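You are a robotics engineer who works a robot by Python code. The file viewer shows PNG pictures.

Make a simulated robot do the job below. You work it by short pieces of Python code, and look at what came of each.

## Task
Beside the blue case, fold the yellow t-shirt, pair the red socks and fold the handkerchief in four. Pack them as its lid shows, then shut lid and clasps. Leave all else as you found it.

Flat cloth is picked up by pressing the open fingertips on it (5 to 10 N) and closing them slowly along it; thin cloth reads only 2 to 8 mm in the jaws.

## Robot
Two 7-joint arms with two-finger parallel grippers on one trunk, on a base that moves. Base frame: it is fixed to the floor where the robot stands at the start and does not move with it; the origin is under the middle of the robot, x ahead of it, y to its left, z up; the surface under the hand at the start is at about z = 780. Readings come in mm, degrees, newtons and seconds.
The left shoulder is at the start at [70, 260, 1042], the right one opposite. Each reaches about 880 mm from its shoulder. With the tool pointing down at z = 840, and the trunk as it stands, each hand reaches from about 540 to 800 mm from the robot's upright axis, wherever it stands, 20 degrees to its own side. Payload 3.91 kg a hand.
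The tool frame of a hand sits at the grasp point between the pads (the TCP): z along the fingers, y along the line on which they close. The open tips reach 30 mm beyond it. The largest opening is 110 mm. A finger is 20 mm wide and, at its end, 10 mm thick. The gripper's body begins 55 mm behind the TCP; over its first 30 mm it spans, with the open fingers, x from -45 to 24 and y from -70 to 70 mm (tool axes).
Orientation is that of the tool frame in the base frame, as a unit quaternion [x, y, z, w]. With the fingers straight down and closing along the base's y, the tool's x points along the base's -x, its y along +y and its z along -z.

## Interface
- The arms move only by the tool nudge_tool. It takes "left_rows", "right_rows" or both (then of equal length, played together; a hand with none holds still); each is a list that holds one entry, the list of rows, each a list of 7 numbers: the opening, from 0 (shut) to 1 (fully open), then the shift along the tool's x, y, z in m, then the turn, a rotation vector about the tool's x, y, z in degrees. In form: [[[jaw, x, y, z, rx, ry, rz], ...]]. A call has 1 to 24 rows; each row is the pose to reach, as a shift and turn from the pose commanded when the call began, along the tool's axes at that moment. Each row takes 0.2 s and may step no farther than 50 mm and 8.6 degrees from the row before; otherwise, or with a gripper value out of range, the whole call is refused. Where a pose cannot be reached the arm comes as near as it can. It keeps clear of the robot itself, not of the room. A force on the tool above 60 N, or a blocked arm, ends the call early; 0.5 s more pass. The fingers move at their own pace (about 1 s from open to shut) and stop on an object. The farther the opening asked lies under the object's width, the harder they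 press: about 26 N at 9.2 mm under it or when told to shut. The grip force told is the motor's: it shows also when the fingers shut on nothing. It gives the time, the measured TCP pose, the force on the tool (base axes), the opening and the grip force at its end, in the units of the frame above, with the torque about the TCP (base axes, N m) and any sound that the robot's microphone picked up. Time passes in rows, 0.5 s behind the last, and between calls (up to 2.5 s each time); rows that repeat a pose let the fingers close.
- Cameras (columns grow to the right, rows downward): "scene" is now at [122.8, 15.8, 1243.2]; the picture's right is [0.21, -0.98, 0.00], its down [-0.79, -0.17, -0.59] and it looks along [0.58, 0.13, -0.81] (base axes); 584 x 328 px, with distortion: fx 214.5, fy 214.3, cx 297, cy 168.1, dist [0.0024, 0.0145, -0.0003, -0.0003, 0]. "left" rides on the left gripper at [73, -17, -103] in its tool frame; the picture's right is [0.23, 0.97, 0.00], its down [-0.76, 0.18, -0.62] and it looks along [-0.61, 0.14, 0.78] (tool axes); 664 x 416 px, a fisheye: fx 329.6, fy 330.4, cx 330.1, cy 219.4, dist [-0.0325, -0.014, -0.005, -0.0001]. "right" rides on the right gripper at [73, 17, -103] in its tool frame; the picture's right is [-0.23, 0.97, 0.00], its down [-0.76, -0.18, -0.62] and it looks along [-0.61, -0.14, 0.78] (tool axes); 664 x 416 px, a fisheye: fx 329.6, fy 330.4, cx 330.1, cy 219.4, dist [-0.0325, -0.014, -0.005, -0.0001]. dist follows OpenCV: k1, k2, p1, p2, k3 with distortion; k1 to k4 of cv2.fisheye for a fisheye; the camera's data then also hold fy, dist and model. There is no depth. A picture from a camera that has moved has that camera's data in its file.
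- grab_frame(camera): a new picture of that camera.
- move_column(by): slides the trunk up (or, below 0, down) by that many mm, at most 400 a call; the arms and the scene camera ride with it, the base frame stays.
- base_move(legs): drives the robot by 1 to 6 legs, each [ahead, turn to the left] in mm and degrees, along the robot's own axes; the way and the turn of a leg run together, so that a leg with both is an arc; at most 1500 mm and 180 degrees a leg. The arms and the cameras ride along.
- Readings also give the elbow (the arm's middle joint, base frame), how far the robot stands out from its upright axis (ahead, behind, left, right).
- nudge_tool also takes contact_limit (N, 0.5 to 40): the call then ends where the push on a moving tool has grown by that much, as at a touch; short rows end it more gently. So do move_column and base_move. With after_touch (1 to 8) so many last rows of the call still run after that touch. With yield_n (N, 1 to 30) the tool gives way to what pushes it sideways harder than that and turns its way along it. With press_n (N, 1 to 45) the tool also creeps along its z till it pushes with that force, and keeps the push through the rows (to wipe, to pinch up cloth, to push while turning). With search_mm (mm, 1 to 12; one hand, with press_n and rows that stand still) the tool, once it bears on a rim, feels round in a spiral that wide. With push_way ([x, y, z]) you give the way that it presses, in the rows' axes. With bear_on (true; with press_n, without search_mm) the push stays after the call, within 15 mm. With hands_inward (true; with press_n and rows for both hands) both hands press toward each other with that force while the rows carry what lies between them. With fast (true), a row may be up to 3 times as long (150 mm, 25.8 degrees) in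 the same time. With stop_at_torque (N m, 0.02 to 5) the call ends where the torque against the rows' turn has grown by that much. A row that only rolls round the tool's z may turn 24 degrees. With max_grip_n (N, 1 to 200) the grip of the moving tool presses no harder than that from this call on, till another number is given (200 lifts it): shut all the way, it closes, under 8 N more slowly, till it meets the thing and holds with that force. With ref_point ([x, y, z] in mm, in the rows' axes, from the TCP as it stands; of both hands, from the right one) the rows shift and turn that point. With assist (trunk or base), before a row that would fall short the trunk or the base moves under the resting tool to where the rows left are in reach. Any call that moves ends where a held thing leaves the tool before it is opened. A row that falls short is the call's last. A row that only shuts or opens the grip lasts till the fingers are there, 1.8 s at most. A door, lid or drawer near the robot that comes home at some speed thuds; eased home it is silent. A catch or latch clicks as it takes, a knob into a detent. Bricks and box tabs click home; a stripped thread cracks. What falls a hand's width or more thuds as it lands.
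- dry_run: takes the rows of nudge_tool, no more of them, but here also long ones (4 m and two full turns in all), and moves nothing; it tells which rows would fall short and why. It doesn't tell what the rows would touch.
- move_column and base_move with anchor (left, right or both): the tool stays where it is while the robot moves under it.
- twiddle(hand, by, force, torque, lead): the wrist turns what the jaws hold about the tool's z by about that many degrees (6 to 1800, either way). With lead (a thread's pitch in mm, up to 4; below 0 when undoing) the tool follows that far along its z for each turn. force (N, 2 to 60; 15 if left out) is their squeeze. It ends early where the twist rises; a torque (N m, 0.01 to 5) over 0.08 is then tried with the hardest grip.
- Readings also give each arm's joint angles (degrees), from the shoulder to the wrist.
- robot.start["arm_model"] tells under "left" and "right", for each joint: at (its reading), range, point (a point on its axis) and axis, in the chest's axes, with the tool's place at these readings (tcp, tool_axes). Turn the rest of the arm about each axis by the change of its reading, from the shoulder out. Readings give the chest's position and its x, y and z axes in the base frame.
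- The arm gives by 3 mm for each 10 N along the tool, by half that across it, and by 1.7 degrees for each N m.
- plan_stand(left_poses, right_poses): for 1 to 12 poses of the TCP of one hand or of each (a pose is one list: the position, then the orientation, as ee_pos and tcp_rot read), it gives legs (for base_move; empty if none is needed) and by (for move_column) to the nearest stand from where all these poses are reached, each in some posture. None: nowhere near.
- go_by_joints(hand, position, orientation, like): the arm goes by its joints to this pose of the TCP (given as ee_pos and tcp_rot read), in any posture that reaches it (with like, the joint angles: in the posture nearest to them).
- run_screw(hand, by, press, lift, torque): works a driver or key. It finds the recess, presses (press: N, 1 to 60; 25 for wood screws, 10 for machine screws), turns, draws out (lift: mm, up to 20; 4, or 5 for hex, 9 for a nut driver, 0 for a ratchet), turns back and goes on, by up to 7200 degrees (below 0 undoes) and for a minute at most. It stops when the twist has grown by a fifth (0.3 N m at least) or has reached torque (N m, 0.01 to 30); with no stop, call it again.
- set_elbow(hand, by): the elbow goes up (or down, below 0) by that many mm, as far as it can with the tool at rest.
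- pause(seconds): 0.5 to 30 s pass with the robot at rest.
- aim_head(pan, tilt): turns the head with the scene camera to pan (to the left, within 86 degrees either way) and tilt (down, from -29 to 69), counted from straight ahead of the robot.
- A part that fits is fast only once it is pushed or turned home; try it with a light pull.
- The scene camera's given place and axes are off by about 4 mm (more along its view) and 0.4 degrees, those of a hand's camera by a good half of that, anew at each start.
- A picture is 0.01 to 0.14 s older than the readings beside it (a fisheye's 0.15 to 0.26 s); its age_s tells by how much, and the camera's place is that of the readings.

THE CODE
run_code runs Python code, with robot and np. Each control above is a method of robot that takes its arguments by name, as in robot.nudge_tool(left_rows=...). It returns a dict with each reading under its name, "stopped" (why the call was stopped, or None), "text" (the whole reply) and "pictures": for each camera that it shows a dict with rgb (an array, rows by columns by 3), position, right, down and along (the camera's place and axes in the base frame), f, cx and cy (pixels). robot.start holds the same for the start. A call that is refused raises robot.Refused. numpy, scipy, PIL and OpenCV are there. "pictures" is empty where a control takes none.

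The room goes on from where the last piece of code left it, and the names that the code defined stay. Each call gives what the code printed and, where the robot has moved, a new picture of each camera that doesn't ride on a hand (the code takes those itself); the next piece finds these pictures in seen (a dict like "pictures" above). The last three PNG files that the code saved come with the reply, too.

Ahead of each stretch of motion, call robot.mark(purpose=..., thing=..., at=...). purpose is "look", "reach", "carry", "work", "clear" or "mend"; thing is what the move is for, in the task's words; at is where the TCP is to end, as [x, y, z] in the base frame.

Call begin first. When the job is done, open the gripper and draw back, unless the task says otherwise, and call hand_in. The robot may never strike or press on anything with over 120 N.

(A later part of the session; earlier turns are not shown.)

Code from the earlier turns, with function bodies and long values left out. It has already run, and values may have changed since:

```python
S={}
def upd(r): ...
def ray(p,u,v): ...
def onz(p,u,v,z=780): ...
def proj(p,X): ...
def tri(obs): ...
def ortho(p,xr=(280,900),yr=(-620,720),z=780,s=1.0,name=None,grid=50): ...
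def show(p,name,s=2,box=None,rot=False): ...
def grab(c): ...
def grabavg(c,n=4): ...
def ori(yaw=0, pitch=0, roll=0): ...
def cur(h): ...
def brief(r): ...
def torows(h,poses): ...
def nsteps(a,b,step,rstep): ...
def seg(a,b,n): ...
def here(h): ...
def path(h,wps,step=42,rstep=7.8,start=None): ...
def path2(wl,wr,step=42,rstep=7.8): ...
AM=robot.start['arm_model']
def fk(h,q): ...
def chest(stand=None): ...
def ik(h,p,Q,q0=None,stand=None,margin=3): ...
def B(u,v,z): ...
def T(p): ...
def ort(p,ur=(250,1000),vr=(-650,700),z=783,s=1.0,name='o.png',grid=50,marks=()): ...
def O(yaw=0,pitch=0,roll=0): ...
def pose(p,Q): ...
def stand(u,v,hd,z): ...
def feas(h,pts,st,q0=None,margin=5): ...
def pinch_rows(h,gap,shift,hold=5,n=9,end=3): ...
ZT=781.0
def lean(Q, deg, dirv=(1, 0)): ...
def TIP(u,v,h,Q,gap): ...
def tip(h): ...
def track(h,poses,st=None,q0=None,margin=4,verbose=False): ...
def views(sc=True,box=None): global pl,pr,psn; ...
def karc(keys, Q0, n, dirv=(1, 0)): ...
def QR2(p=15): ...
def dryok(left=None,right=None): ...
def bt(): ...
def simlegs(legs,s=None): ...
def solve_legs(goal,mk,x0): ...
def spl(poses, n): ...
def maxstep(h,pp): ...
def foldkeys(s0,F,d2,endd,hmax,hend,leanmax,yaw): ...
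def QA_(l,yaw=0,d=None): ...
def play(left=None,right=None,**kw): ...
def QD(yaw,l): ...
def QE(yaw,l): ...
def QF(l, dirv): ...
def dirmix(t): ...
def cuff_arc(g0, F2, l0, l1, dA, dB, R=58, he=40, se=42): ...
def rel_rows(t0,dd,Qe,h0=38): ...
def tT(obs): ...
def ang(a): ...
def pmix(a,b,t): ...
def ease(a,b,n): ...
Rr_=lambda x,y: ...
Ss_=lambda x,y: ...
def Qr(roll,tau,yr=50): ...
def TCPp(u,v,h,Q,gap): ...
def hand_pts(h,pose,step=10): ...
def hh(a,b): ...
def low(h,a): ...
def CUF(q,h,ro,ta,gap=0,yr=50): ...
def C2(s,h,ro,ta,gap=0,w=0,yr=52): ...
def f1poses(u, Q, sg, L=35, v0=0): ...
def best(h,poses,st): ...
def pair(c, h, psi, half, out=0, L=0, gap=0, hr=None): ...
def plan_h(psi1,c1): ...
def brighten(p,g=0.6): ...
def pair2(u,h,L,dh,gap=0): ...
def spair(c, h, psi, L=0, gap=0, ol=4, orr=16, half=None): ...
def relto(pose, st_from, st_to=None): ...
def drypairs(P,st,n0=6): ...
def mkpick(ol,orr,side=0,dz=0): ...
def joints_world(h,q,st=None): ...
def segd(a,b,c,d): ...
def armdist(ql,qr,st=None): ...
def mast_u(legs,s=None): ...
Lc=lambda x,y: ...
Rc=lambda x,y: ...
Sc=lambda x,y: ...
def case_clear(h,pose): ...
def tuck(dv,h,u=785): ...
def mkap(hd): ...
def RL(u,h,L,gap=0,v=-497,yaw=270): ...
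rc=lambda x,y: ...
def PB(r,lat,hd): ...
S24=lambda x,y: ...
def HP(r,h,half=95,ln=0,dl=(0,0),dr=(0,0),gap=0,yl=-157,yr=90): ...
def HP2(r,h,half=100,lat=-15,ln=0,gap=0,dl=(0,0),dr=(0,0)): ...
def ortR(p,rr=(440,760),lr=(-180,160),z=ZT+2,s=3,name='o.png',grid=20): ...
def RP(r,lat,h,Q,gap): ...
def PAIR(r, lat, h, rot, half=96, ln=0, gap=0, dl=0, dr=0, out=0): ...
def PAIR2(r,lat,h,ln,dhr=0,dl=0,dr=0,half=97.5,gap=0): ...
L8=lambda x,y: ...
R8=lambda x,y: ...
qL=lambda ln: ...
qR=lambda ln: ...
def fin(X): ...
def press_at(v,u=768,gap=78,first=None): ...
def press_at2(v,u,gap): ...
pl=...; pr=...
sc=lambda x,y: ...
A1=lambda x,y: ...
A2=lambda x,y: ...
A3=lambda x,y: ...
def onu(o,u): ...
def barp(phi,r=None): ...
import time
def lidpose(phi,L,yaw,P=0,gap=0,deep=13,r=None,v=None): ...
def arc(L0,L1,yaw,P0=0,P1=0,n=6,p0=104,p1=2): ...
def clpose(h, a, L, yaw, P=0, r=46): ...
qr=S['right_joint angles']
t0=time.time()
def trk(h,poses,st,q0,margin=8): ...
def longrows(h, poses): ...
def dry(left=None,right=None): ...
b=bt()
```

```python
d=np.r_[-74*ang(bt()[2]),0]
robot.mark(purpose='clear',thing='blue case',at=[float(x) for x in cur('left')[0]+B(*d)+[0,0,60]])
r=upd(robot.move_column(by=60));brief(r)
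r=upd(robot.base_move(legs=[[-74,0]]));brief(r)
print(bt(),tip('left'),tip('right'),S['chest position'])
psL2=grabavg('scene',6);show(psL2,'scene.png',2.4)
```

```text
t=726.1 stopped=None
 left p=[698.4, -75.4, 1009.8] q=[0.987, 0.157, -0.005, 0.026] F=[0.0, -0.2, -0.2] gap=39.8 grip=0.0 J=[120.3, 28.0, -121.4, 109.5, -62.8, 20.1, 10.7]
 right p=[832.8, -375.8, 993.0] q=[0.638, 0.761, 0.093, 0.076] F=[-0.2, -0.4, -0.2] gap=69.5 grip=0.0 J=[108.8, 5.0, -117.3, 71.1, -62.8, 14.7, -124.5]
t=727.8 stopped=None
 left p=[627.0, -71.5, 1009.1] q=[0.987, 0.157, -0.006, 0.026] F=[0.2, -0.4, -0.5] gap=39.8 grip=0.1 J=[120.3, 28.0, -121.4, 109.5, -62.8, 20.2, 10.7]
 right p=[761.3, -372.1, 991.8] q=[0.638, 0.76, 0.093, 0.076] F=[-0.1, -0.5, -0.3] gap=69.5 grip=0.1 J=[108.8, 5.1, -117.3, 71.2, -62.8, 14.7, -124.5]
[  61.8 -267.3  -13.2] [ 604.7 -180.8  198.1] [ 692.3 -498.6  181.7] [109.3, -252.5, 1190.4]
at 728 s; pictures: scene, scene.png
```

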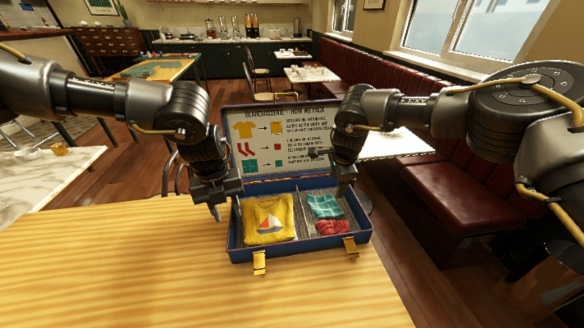

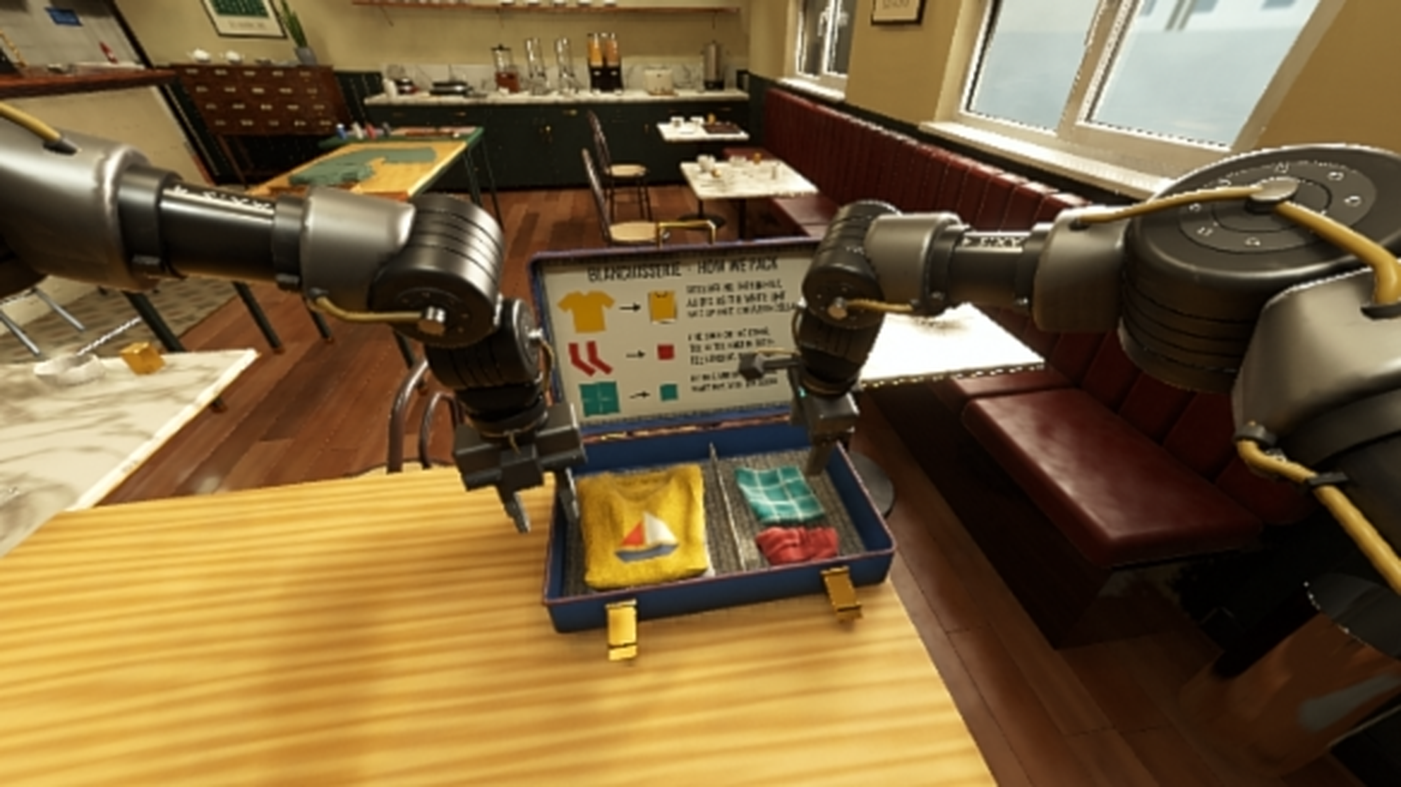

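```python
pre=lidpose(104,64,90,-20,gap=30,deep=-75)
mid=TIP(715,-250,360,lean(O(140,-10),35,(-1,0)),35)
Lp=spl([here('left'),mid,pre],22)
rpre=TIP(492,-526,85,lean(O(270,-8),40,(-1,0)),0)
Rp=spl([here('right'),TIP(580,-515,160,lean(O(270,-4),28,(-1,0)),30),rpre],22)
print(dryok(Lp,Rp), min(hh(a,b_) for a,b_ in zip(Lp,Rp)), [case_clear('left',p) for p in Lp[::5]],[case_clear('right',p) for p in Rp[::3]])
a=here('left');print([ (round(np.linalg.norm(y[0]-x[0])),round(np.degrees((x[1].inv()*y[1]).magnitude()),1)) for x,y in zip([a]+Lp[:-1],Lp)])
print(track('left',Lp))
```

```text
(True, '') 143.85848413143484 [(134, 148, 257), (217, 228, 267), (283, 295, 230), (314, 326, 190), (327, 386, 999)] [(101, 114, 188), (88, 100, 225), (79, 89, 258), (73, 81, 288), (72, 70, 315), (70, 54, 338), (70, 36, 357), (83, 27, 372)]
[(19, np.float64(6.6)), (19, np.float64(6.5)), (19, np.float64(6.4)), (18, np.float64(6.3)), (18, np.float64(6.2)), (18, np.float64(6.1)), (18, np.float64(6.0)), (17, np.float64(5.8)), (17, np.float64(5.7)), (16, np.float64(5.6)), (16, np.float64(5.4)), (16, np.float64(5.4)), (17, np.float64(5.4)), (18, np.float64(5.5)), (19, np.float64(5.5)), (20, np.float64(5.5)), (21, np.float64(5.5)), (21, np.float64(5.5)), (22, np.float64(5.5)), (23, np.float64(5.5)), (23, np.float64(5.5)), (24, np.float64(5.5))]
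([0, 0, 0, 0, 0, 0, 0, 0, 0, 0, 0, 0, 0, 0, 0, 0, 0, 0, 0, 0, 0, 0], array([ 126.2,    6.8, -137.1,   69.1,  -26.8,   -9.4, -106.7]))
at 728 s; pictures: scene
```

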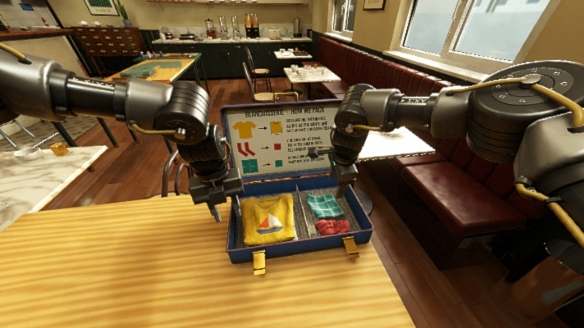

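```python
robot.mark(purpose='reach',thing='lid of the blue case',at=[float(x) for x in pre[0]])
r=play(Lp,Rp)
views(); plH1=pl; prC1=pr
print(tip('left'),tip('right'))
```

```text
t=733.4 stopped=None
 left p=[927.7, -184.1, 1229.9] q=[-0.579, 0.608, -0.449, 0.305] F=[-0.1, -0.2, 0.0] gap=30.8 grip=0.1 J=[121.6, 10.7, -124.3, 67.7, -33.8, -13.1, -116.3]
 right p=[556.1, -440.0, 890.1] q=[0.583, 0.734, 0.305, 0.171] F=[-0.5, -0.3, -0.5] gap=0.0 grip=18.1 J=[92.9, 35.0, -118.5, 136.3, -48.2, -55.0, -111.9]
  >left joints allow a turn about the tool's z of: [70.0, -360.0]
  >right joints allow a turn about the tool's z of: [290.0, -60.0]
[ 907.  -352.7  436.6] [ 490.4 -525.7   86.4]
at 733 s; pictures: scene, left.png, right.png, scene.png
```

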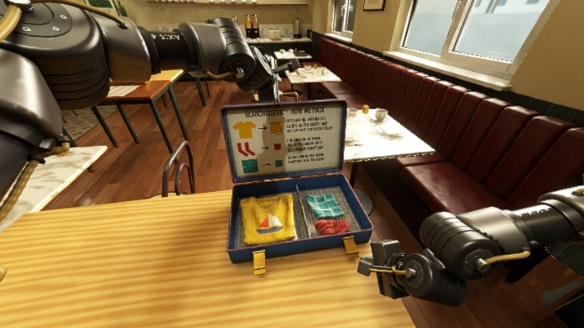

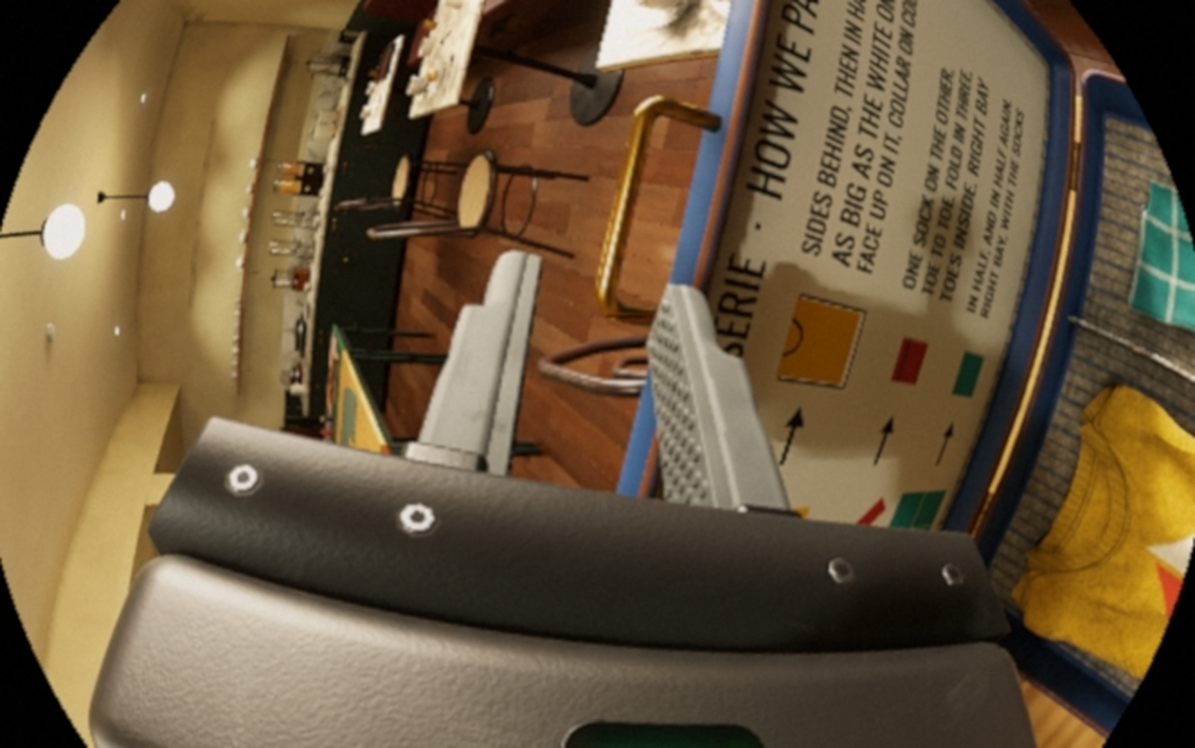

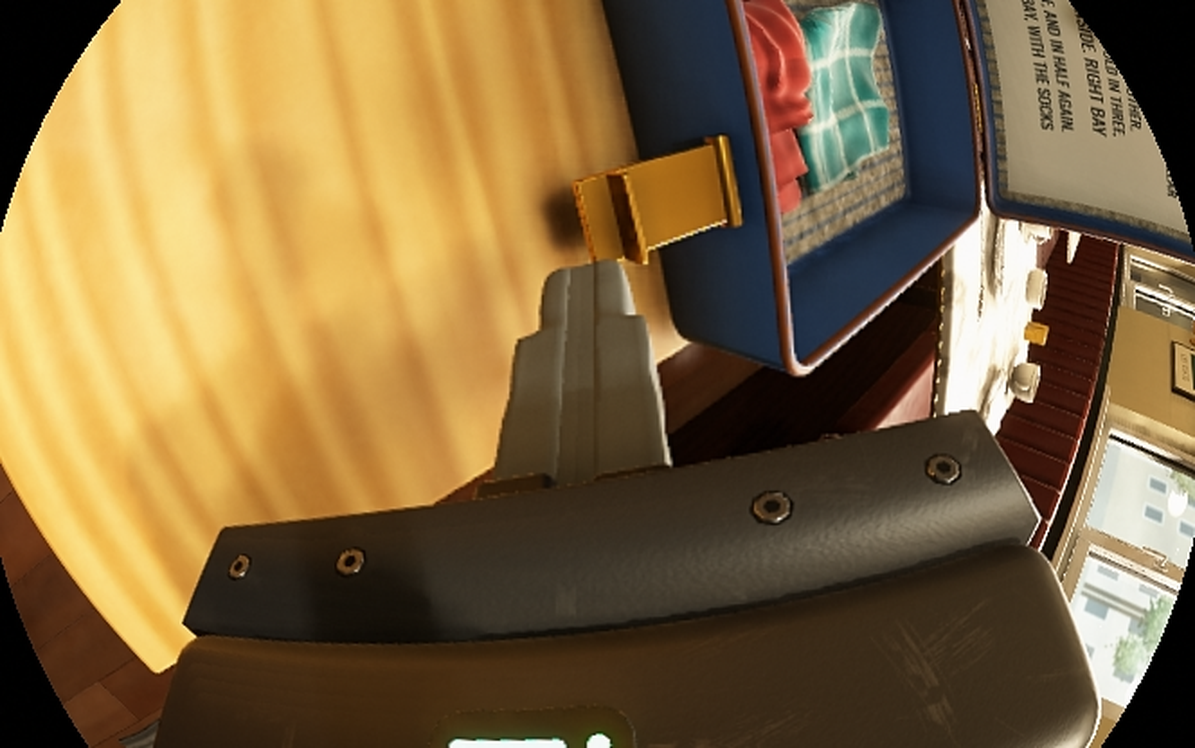

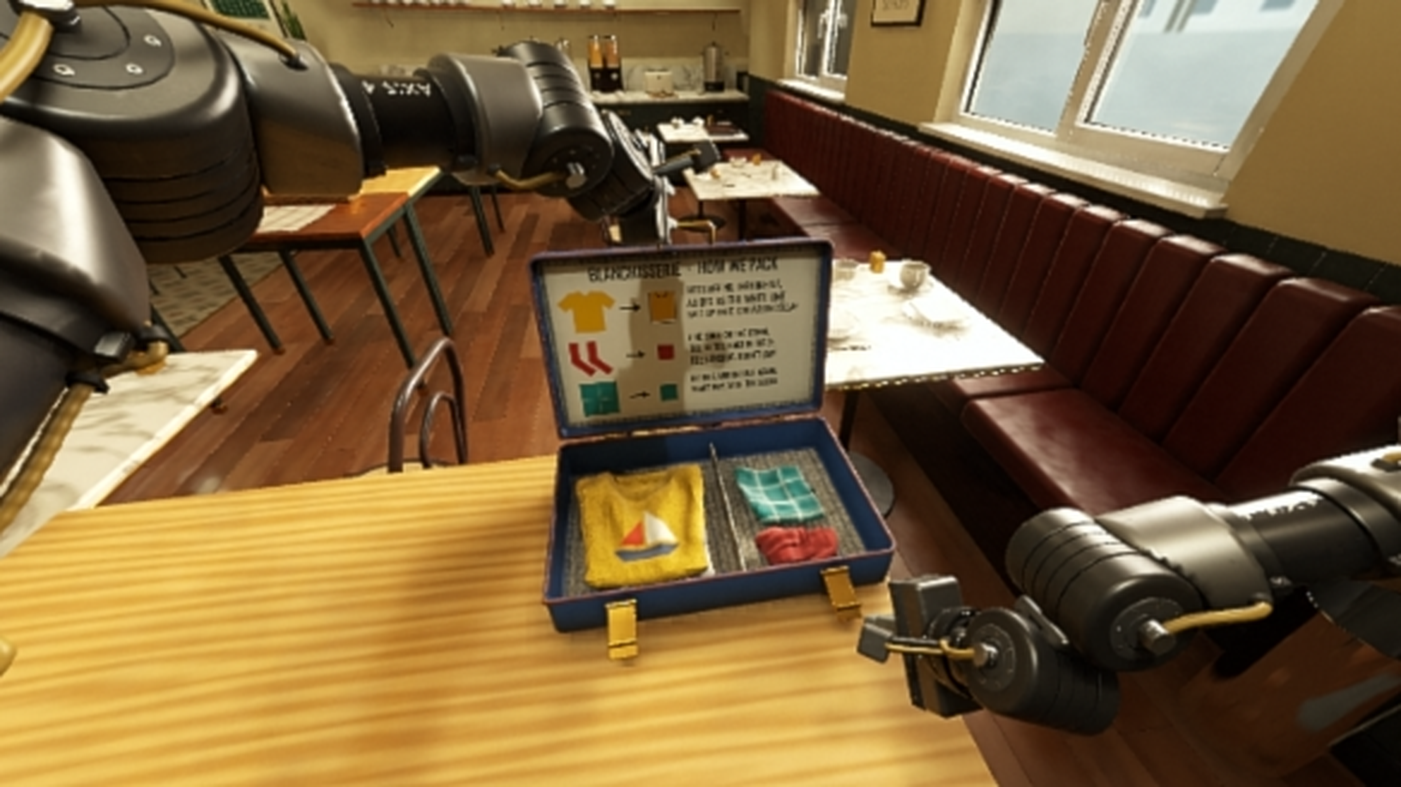

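```python
show(psL2,'a.png',20,box=(265,84,310,108))
show(plH1,'b.png',6,box=(310,35,430,195))
show(prC1,'c.png',7,box=(300,60,450,160))
```

```text
at 733 s; pictures: a.png, b.png, c.png
```

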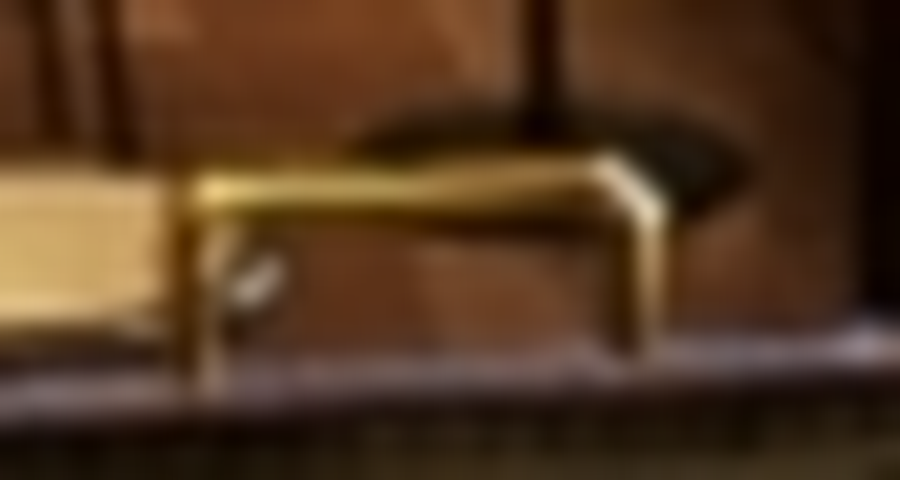

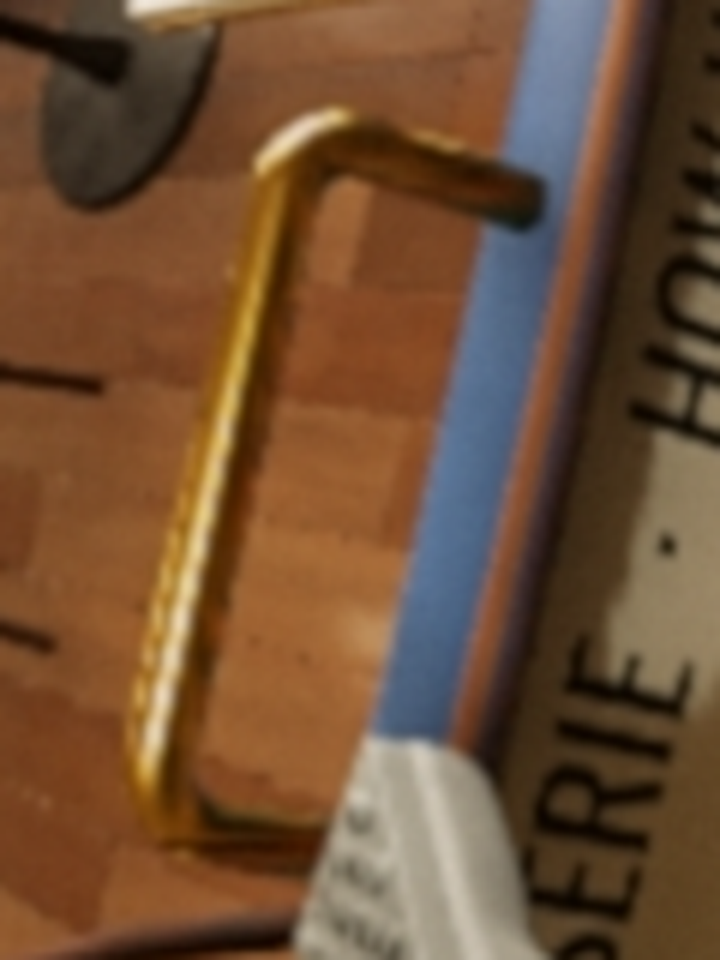

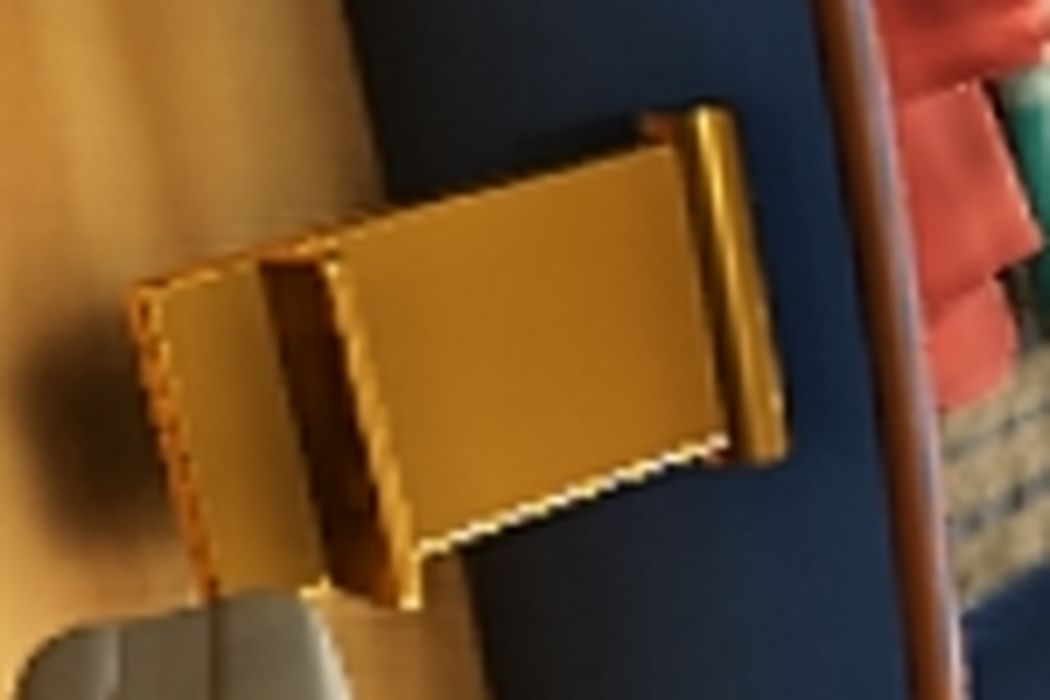

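```python
A=lambda x,y:(psL2,265+x/20-.5,84+y/20-.5)
Bq=lambda x,y:(plH1,310+x/6-.5,35+y/6-.5)
print('left corner',tT([A(195,195),Bq(160,820)]))
print('right corner',tT([A(645,182),Bq(298,140)]))
for u in (950,960,970,980,990):
    a,b_=onu(Bq(160,820),u),onu(Bq(298,140),u); c,d=onu(A(195,195),u),onu(A(645,182),u)
    print(u,a,b_,a[1]-b_[1],'|',c,d,c[1]-d[1],'| foot',onu(Bq(525,200),u-8))
# hinge rays
def P18(p,x,y): return (p,x/1.8-.5+.28,y/1.8-.5+.28)
for u in (880,890,900):
    print(u,[onu(P18(plH1,*xy),u) for xy in ((1078,110),(1070,230),(1040,360),(995,485))],[onu(P18(prC1,*xy),u) for xy in ((972,50),(983,150))])
print(T(plH1['position'])-[0,0,ZT],T(prC1['position'])-[0,0,ZT],T(psL2['position'])-[0,0,ZT])
psn=grabavg('scene',6);show(psn,'a.png',8,box=(215,150,385,285))
```

```text
left corner (array([ 947.7, -340. ,  407.4]), [array([0.9, 0.6]), array([-4.2,  3.7])])
right corner (array([ 944.8, -414.4,  408.9]), [array([-0.1,  0. ]), array([ 0. , -0.4])])
950 [ 950. -342.  403.] [ 950. -415.  405.] 73.0 | [ 950. -337.  409.] [ 950. -416.  407.] 79.0 | foot [ 942. -416.  381.]
960 [ 960. -340.  397.] [ 960. -418.  399.] 78.0 | [ 960. -338.  406.] [ 960. -417.  404.] 79.0 | foot [ 952. -419.  373.]
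970 [ 970. -338.  390.] [ 970. -420.  392.] 82.0 | [ 970. -338.  403.] [ 970. -419.  401.] 81.0 | foot [ 962. -421.  364.]
980 [ 980. -336.  384.] [ 980. -422.  386.] 86.0 | [ 980. -339.  400.] [ 980. -420.  398.] 81.0 | foot [ 972. -424.  356.]
990 [ 990. -334.  377.] [ 990. -425.  379.] 91.0 | [ 990. -340.  397.] [ 990. -422.  395.] 82.0 | foot [ 982. -426.  348.]
880 [array([ 880., -547.,  118.]), array([ 880., -460.,  106.]), array([ 880., -368.,  107.]), array([ 880., -277.,  107.])] [array([ 880., -468.,   77.]), array([ 880., -549.,   76.])]
890 [array([ 890., -564.,   78.]), array([ 890., -469.,   66.]), array([ 890., -368.,   66.]), array([ 890., -268.,   67.])] [array([ 890., -468.,   75.]), array([ 890., -551.,   74.])]
900 [array([ 900., -582.,   39.]), array([ 900., -477.,   25.]), array([ 900., -367.,   25.]), array([ 900., -258.,   26.])] [array([ 900., -468.,   72.]), array([ 900., -553.,   71.])]
[ 779.3 -375.2  516.8] [ 411.5 -471.9  205.9] [ 200.4 -293.6  635.2]
at 733 s; pictures: a.png
```

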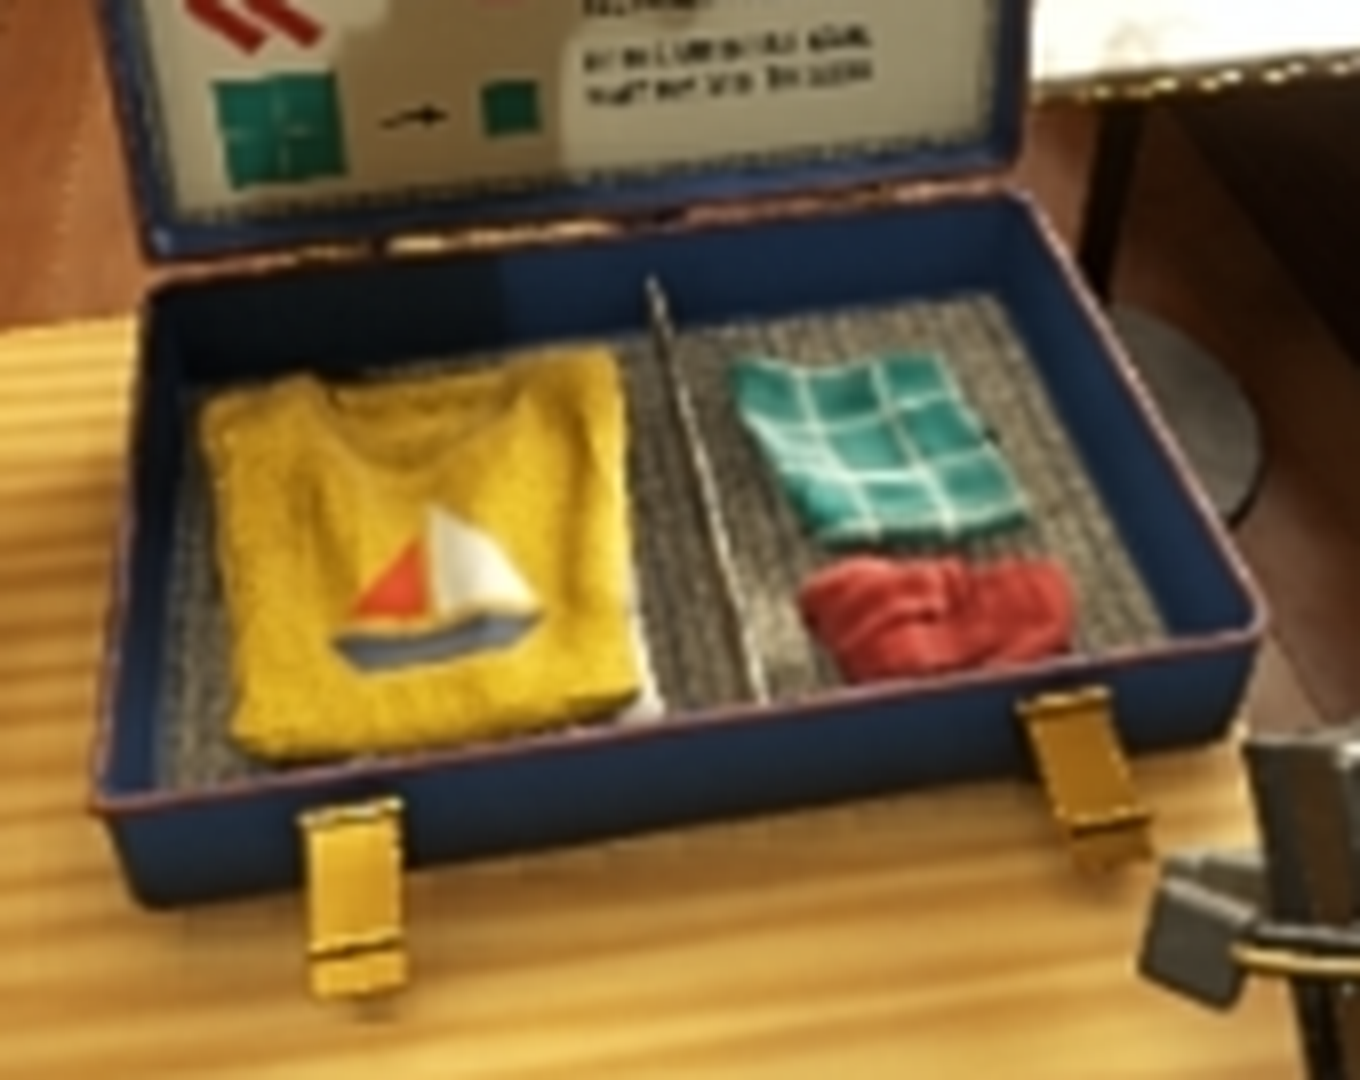

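```python
HU,HH_=888,76
bu,bh=959,398.5
RB=float(np.hypot(bu-HU,bh-HH_)); PH0=float(np.degrees(np.arctan2(bh-HH_,HU-bu))); VB=-379
print(RB,PH0)
p1=lidpose(PH0,68,90,-20,gap=20,deep=-14)
Lp=ease(here('left'),p1,5)
print(dryok(Lp+[lidpose(PH0,68,90,-20,gap=20,deep=13)],None))
robot.mark(purpose='reach',thing='lid of the blue case',at=[float(x) for x in lidpose(PH0,68,90,-20,gap=20,deep=13)[0]])
r=play(Lp,None)
plH2=grabavg('left',3);show(plH2,'left.png',1.8);show(plH2,'b.png',4,box=(250,0,470,260))
print(tip('left'))
```

```text
330.223030692894 102.41589122630874
(True, '')
t=734.9 stopped=None
 left p=[970.1, -198.5, 1194.9] q=[-0.565, 0.598, -0.464, 0.329] F=[-0.1, -0.3, -0.2] gap=19.6 grip=0.0 J=[113.0, 6.6, -122.8, 55.6, -28.6, -15.2, -123.7]
 right p=[556.1, -440.3, 890.1] q=[0.583, 0.734, 0.305, 0.17] F=[-0.7, -0.5, -0.4] gap=0.0 grip=17.7 J=[92.9, 35.0, -118.6, 136.3, -48.2, -55.0, -111.9]
  >left joints allow a turn about the tool's z of: [60.0, -360.0]
[ 947.  -374.1  403.3]
at 735 s; pictures: scene, left.png, b.png
```

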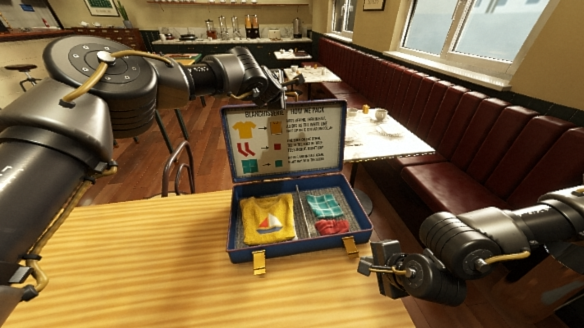

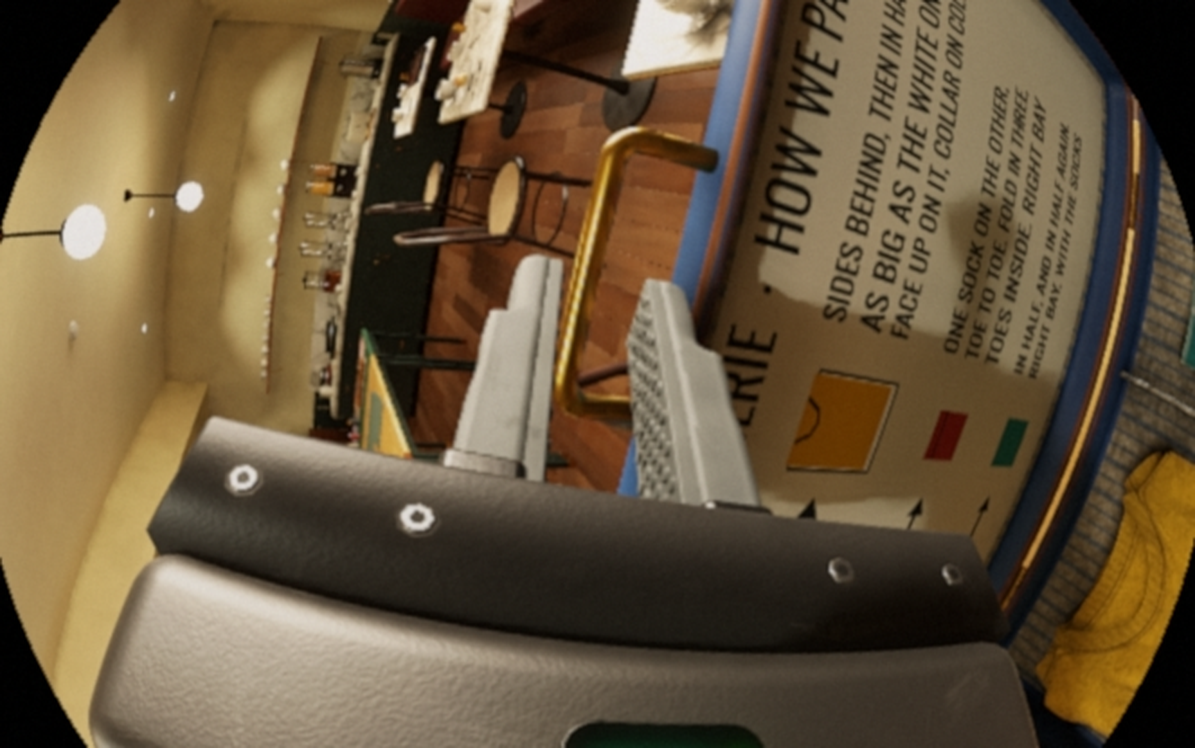

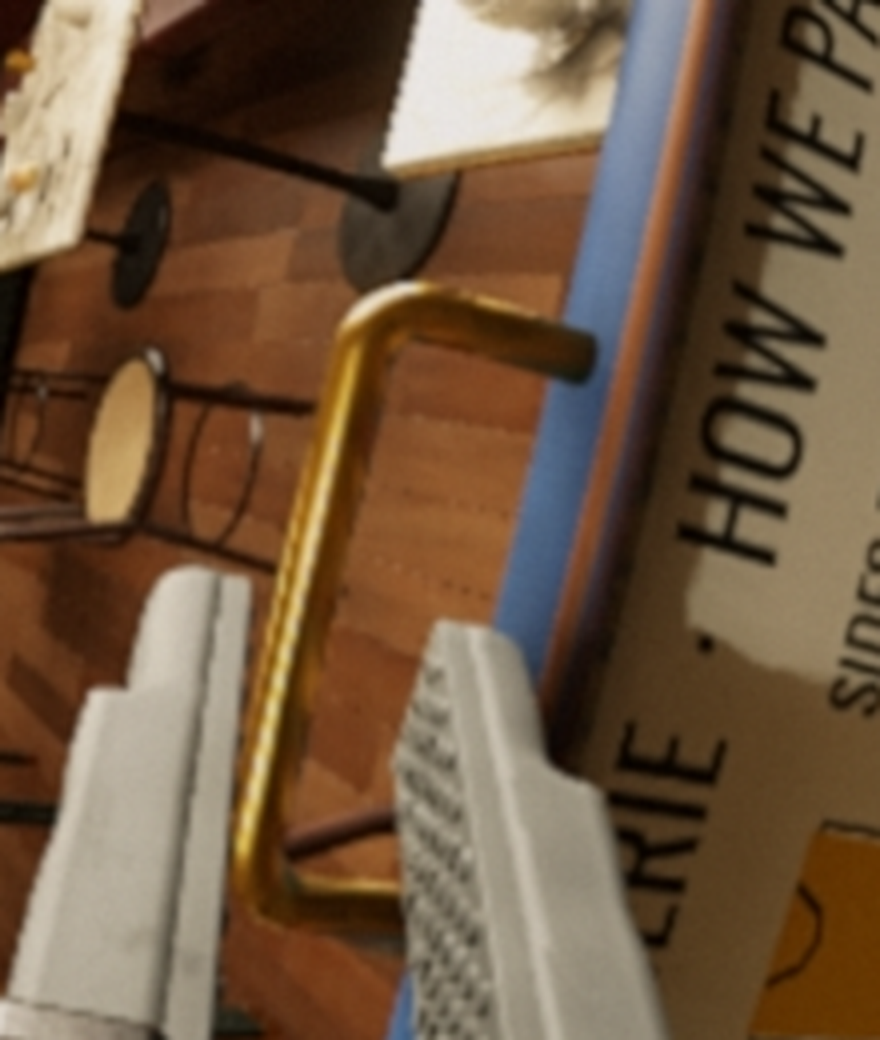

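```python
C=lambda x,y:(plH2,250+x/4-.5,y/4-.5)
print('left corner',tT([C(255,900),Bq(160,820)]))
print('right corner',tT([C(372,305),Bq(298,140)]))
print('foot',tT([C(578,358),Bq(525,200)]))
print('dot',tT([C(707,643),Bq(668,546)]))
for u in (955,960,965,970):
    a,b_=onu(C(255,900),u),onu(C(372,305),u); print(u,a,b_,a[1]-b_[1],onu(C(305,620),u),onu(Bq(222,480),u))
p,Q=cur('left')
for u in (955,960,965,970):
    X=onu(C(305,620),u); 
    d=T(ray(*C(305,620))); o=T(plH2['position']); X=o+d*(u-o[0])/d[0]
    print(u,np.round(Q.inv().apply(B(*X)-p),1))
# where the finger inner faces project
for y in (-9.8,9.8):
    print(y,(proj(plH2,p+Q.apply([10,y,30]))+.5-[250,0])*4)
```

```text
left corner (array([ 956.3, -341.1,  399.5]), [array([0.3, 0.2]), array([-0.2, -0.2])])
right corner (array([ 956.1, -417.1,  401.7]), [array([0.4, 0.7]), array([-0.2, -0.5])])
foot (array([ 945.5, -417.2,  378.4]), [array([0.2, 0.3]), array([-0.1, -0.2])])
dot (array([ 955.4, -384.9,  335. ]), [array([0.7, 0.4]), array([-0.5, -0.3])])
955 [ 955. -342.  400.] [ 955. -417.  403.] 75.0 [ 955. -378.  402.] [ 955. -378.  402.]
960 [ 960. -340.  398.] [ 960. -418.  400.] 78.0 [ 960. -377.  399.] [ 960. -379.  399.]
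965 [ 965. -338.  395.] [ 965. -419.  397.] 81.0 [ 965. -377.  397.] [ 965. -379.  395.]
970 [ 970. -336.  392.] [ 970. -419.  395.] 83.0 [ 970. -376.  394.] [ 970. -379.  392.]
955 [ 1.1 -1.7 38.8]
960 [-1.5 -1.2 43.8]
965 [-4.1 -0.7 48.8]
970 [-6.6 -0.1 53.9]
-9.8 [251.1 572.5]
9.8 [421.8 608.2]
at 735 s; pictures: none, as the robot has not moved
```

```python
bu,bh=957,400.8
RB=float(np.hypot(bu-HU,bh-HH_)); PH0=float(np.degrees(np.arctan2(bh-HH_,HU-bu)))
g=lidpose(PH0,68,90,-20,gap=20,deep=13)
Lp=[lidpose(PH0,68,90,-20,gap=20,deep=d) for d in (-4,5,11,13)]+[(g[0],g[1],0.0)]
r=play(Lp,None,max_grip_n=16)
plH3=grabavg('left',2);show(plH3,'left.png',1.8)
print(tip('left'),r['left_ft_torque'],RB,PH0)
```

```text
t=737.4 stopped=None
 left p=[992.6, -203.5, 1187.2] q=[-0.561, 0.6, -0.463, 0.332] F=[-1.2, 0.3, -0.1] gap=7.6 grip=19.3 J=[109.7, 2.8, -123.9, 45.2, -26.5, -10.4, -126.6]
 right p=[556.3, -439.9, 890.1] q=[0.583, 0.734, 0.305, 0.171] F=[-0.5, -0.6, -0.3] gap=0.0 grip=17.8 J=[92.9, 35.0, -118.5, 136.3, -48.2, -55.0, -111.9]
  >left joints allow a turn about the tool's z of: [60.0, -360.0]
[ 968.4 -383.   395.7] [0.14, 0.04, -0.02] 332.04824950600175 101.99352363140869
at 737 s; pictures: scene, left.png
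```

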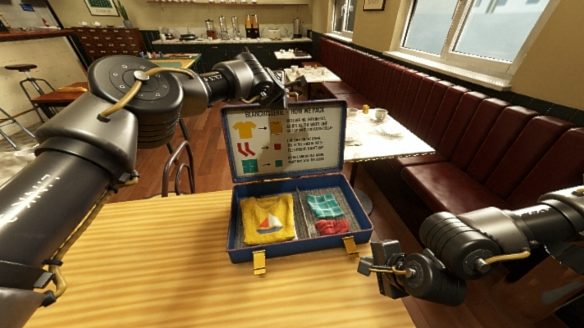

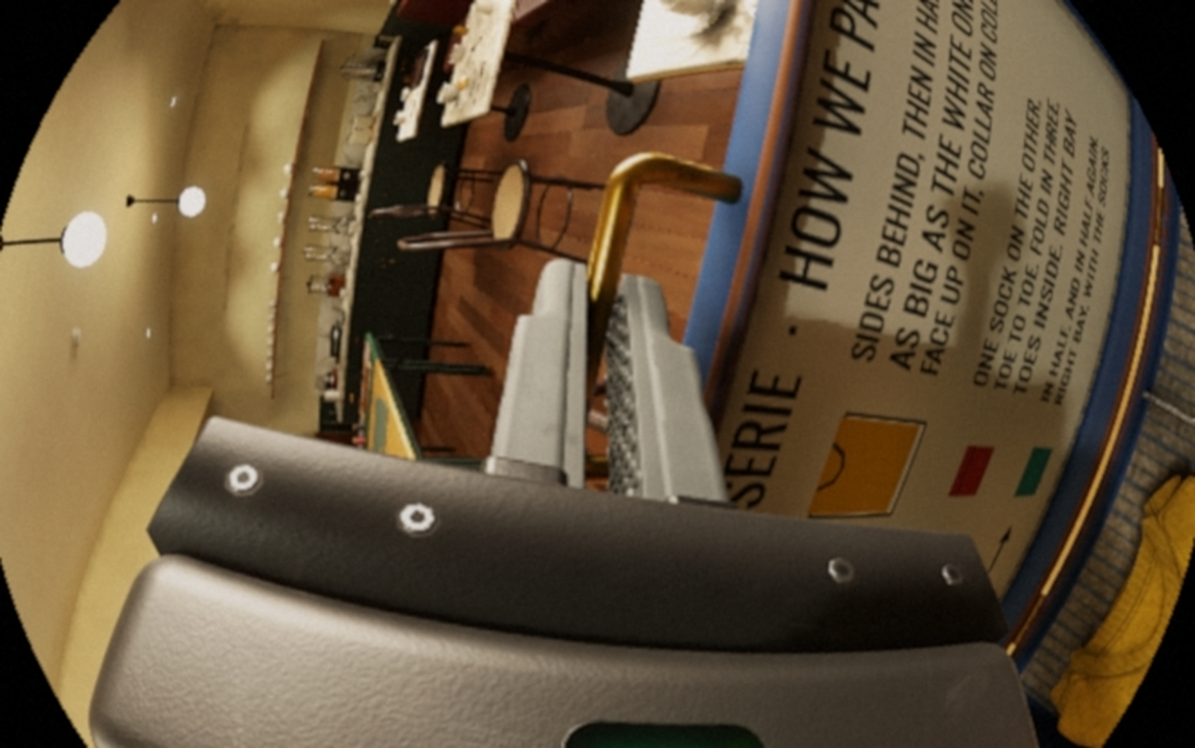

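```python
def Lof(phi): return 45+(68-45)*(phi/PH0)
def arcrows(p0,p1,n,r=None,easein=True):
    ts=[0.5*(i/n)+0.5*(0.5-0.5*np.cos(np.pi*i/n)) for i in range(1,n+1)]
    return [lidpose(p0+(p1-p0)*t,Lof(p0+(p1-p0)*t),90,-20,gap=0,deep=13,r=r) for t in ts]
print(dryok(arcrows(PH0,2,22),None))
robot.mark(purpose='work',thing='lid of the blue case',at=[float(x) for x in lidpose(2,45,90,-20)[0]])
r=play(arcrows(PH0,70,12),None)
F=T(r['left_contact_force']);print('F table',F.round(1),'radial',(F[0]*-np.cos(np.radians(70))+F[2]*np.sin(np.radians(70))).round(1),r['left_ft_torque'])
plH4=grabavg('left',2);show(plH4,'left.png',1.8)
psn=grabavg('scene',3);show(psn,'scene.png',2.4)
```

```text
(True, '')
t=740.2 stopped=None
 left p=[814.5, -235.7, 1178.3] q=[-0.594, 0.612, -0.436, 0.288] F=[0.9, -0.1, -3.1] gap=7.6 grip=19.2 J=[122.0, 11.5, -114.4, 93.4, -51.3, -30.0, -98.2]
 right p=[556.6, -440.0, 889.8] q=[0.583, 0.734, 0.305, 0.17] F=[-0.4, -0.4, -0.2] gap=0.0 grip=18.3 J=[92.9, 35.0, -118.5, 136.3, -48.2, -55.0, -111.9]
  >left joints allow a turn about the tool's z of: [90.0, -300.0]
F table [ 0.9 -0.3 -3.1] radial -3.2 [0.22, -0.07, 0.02]
at 740 s; pictures: scene, left.png, scene.png
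```

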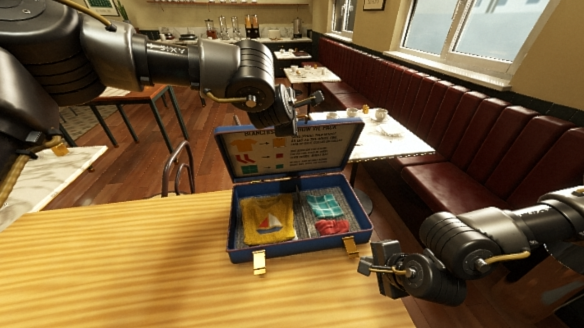

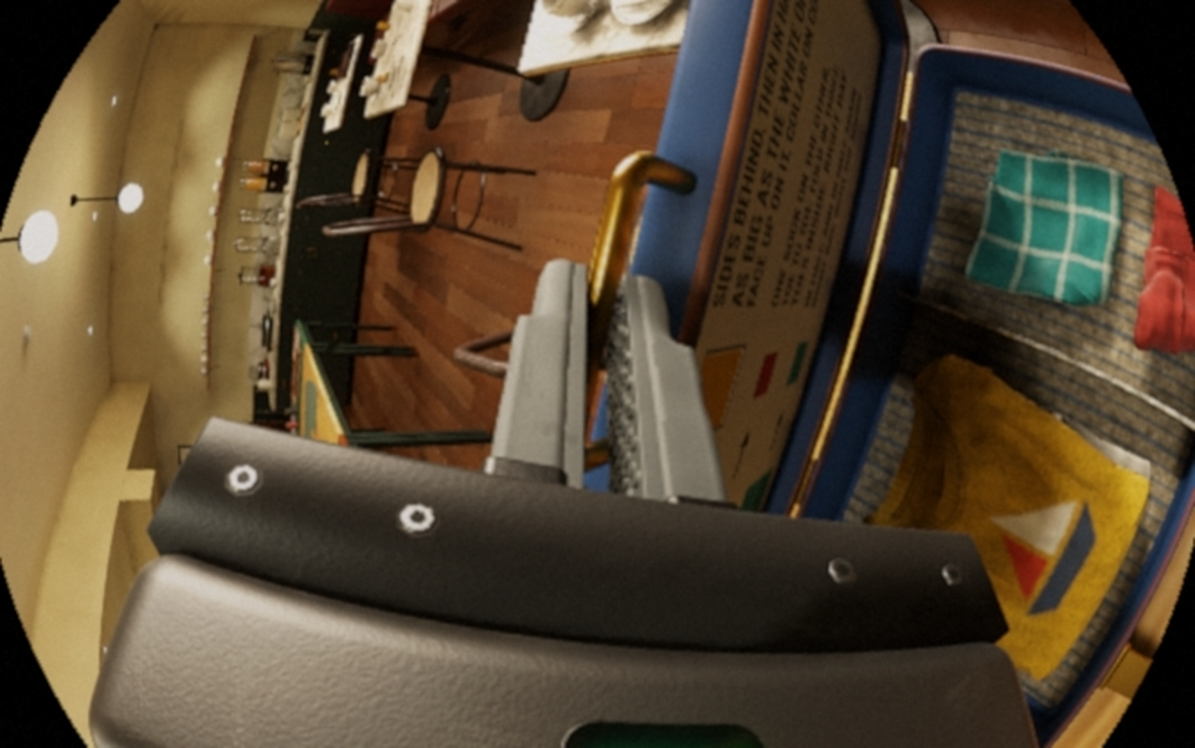

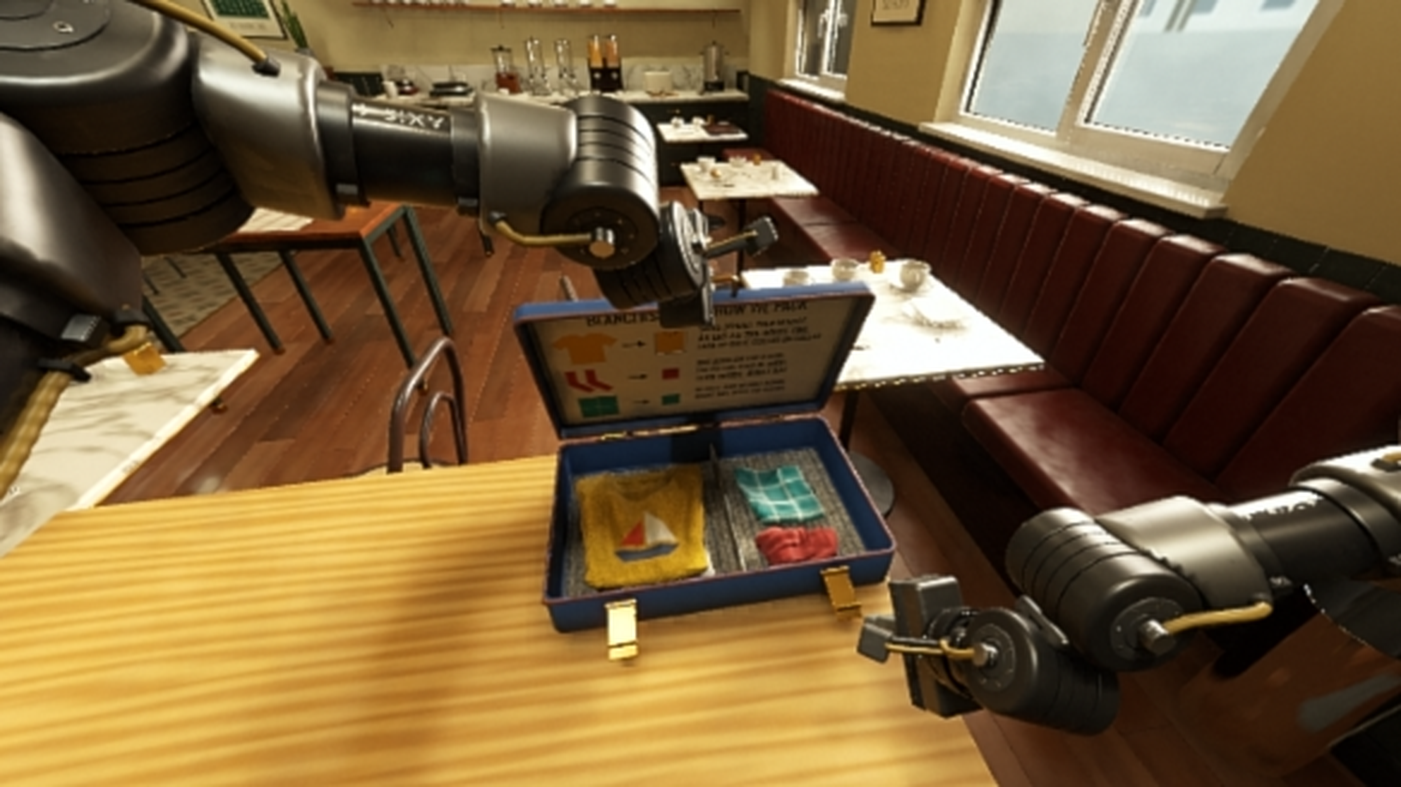

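```python
Lp=arcrows(70,12,18,r=RB-1)
print(dryok(Lp,None),min(hh(p,here('right')) for p in Lp), hh(lidpose(2,45,90,-20),here('right')))
r=play(Lp,None)
F=T(r['left_contact_force']);print('F table',F.round(1),r['left_ft_torque'])
views()
```

```text
(True, '') 42.209636027874254 33.46815857172831
t=744.1 stopped=None
 left p=[607.1, -272.8, 937.3] q=[0.645, -0.631, 0.382, -0.199] F=[1.6, -0.5, -1.7] gap=7.8 grip=19.3 J=[109.1, -12.6, -127.9, 122.2, -72.5, -49.2, -35.1]
 right p=[557.1, -439.8, 890.1] q=[0.583, 0.734, 0.305, 0.17] F=[-0.5, -0.5, -0.3] gap=0.0 grip=18.8 J=[92.8, 35.1, -118.5, 136.2, -48.1, -55.0, -112.2]
  >left joints allow a turn about the tool's z of: [130.0, -210.0]
F table [ 1.5 -0.8 -1.7] [-0.12, -0.11, 0.13]
at 744 s; pictures: scene, left.png, right.png, scene.png
```

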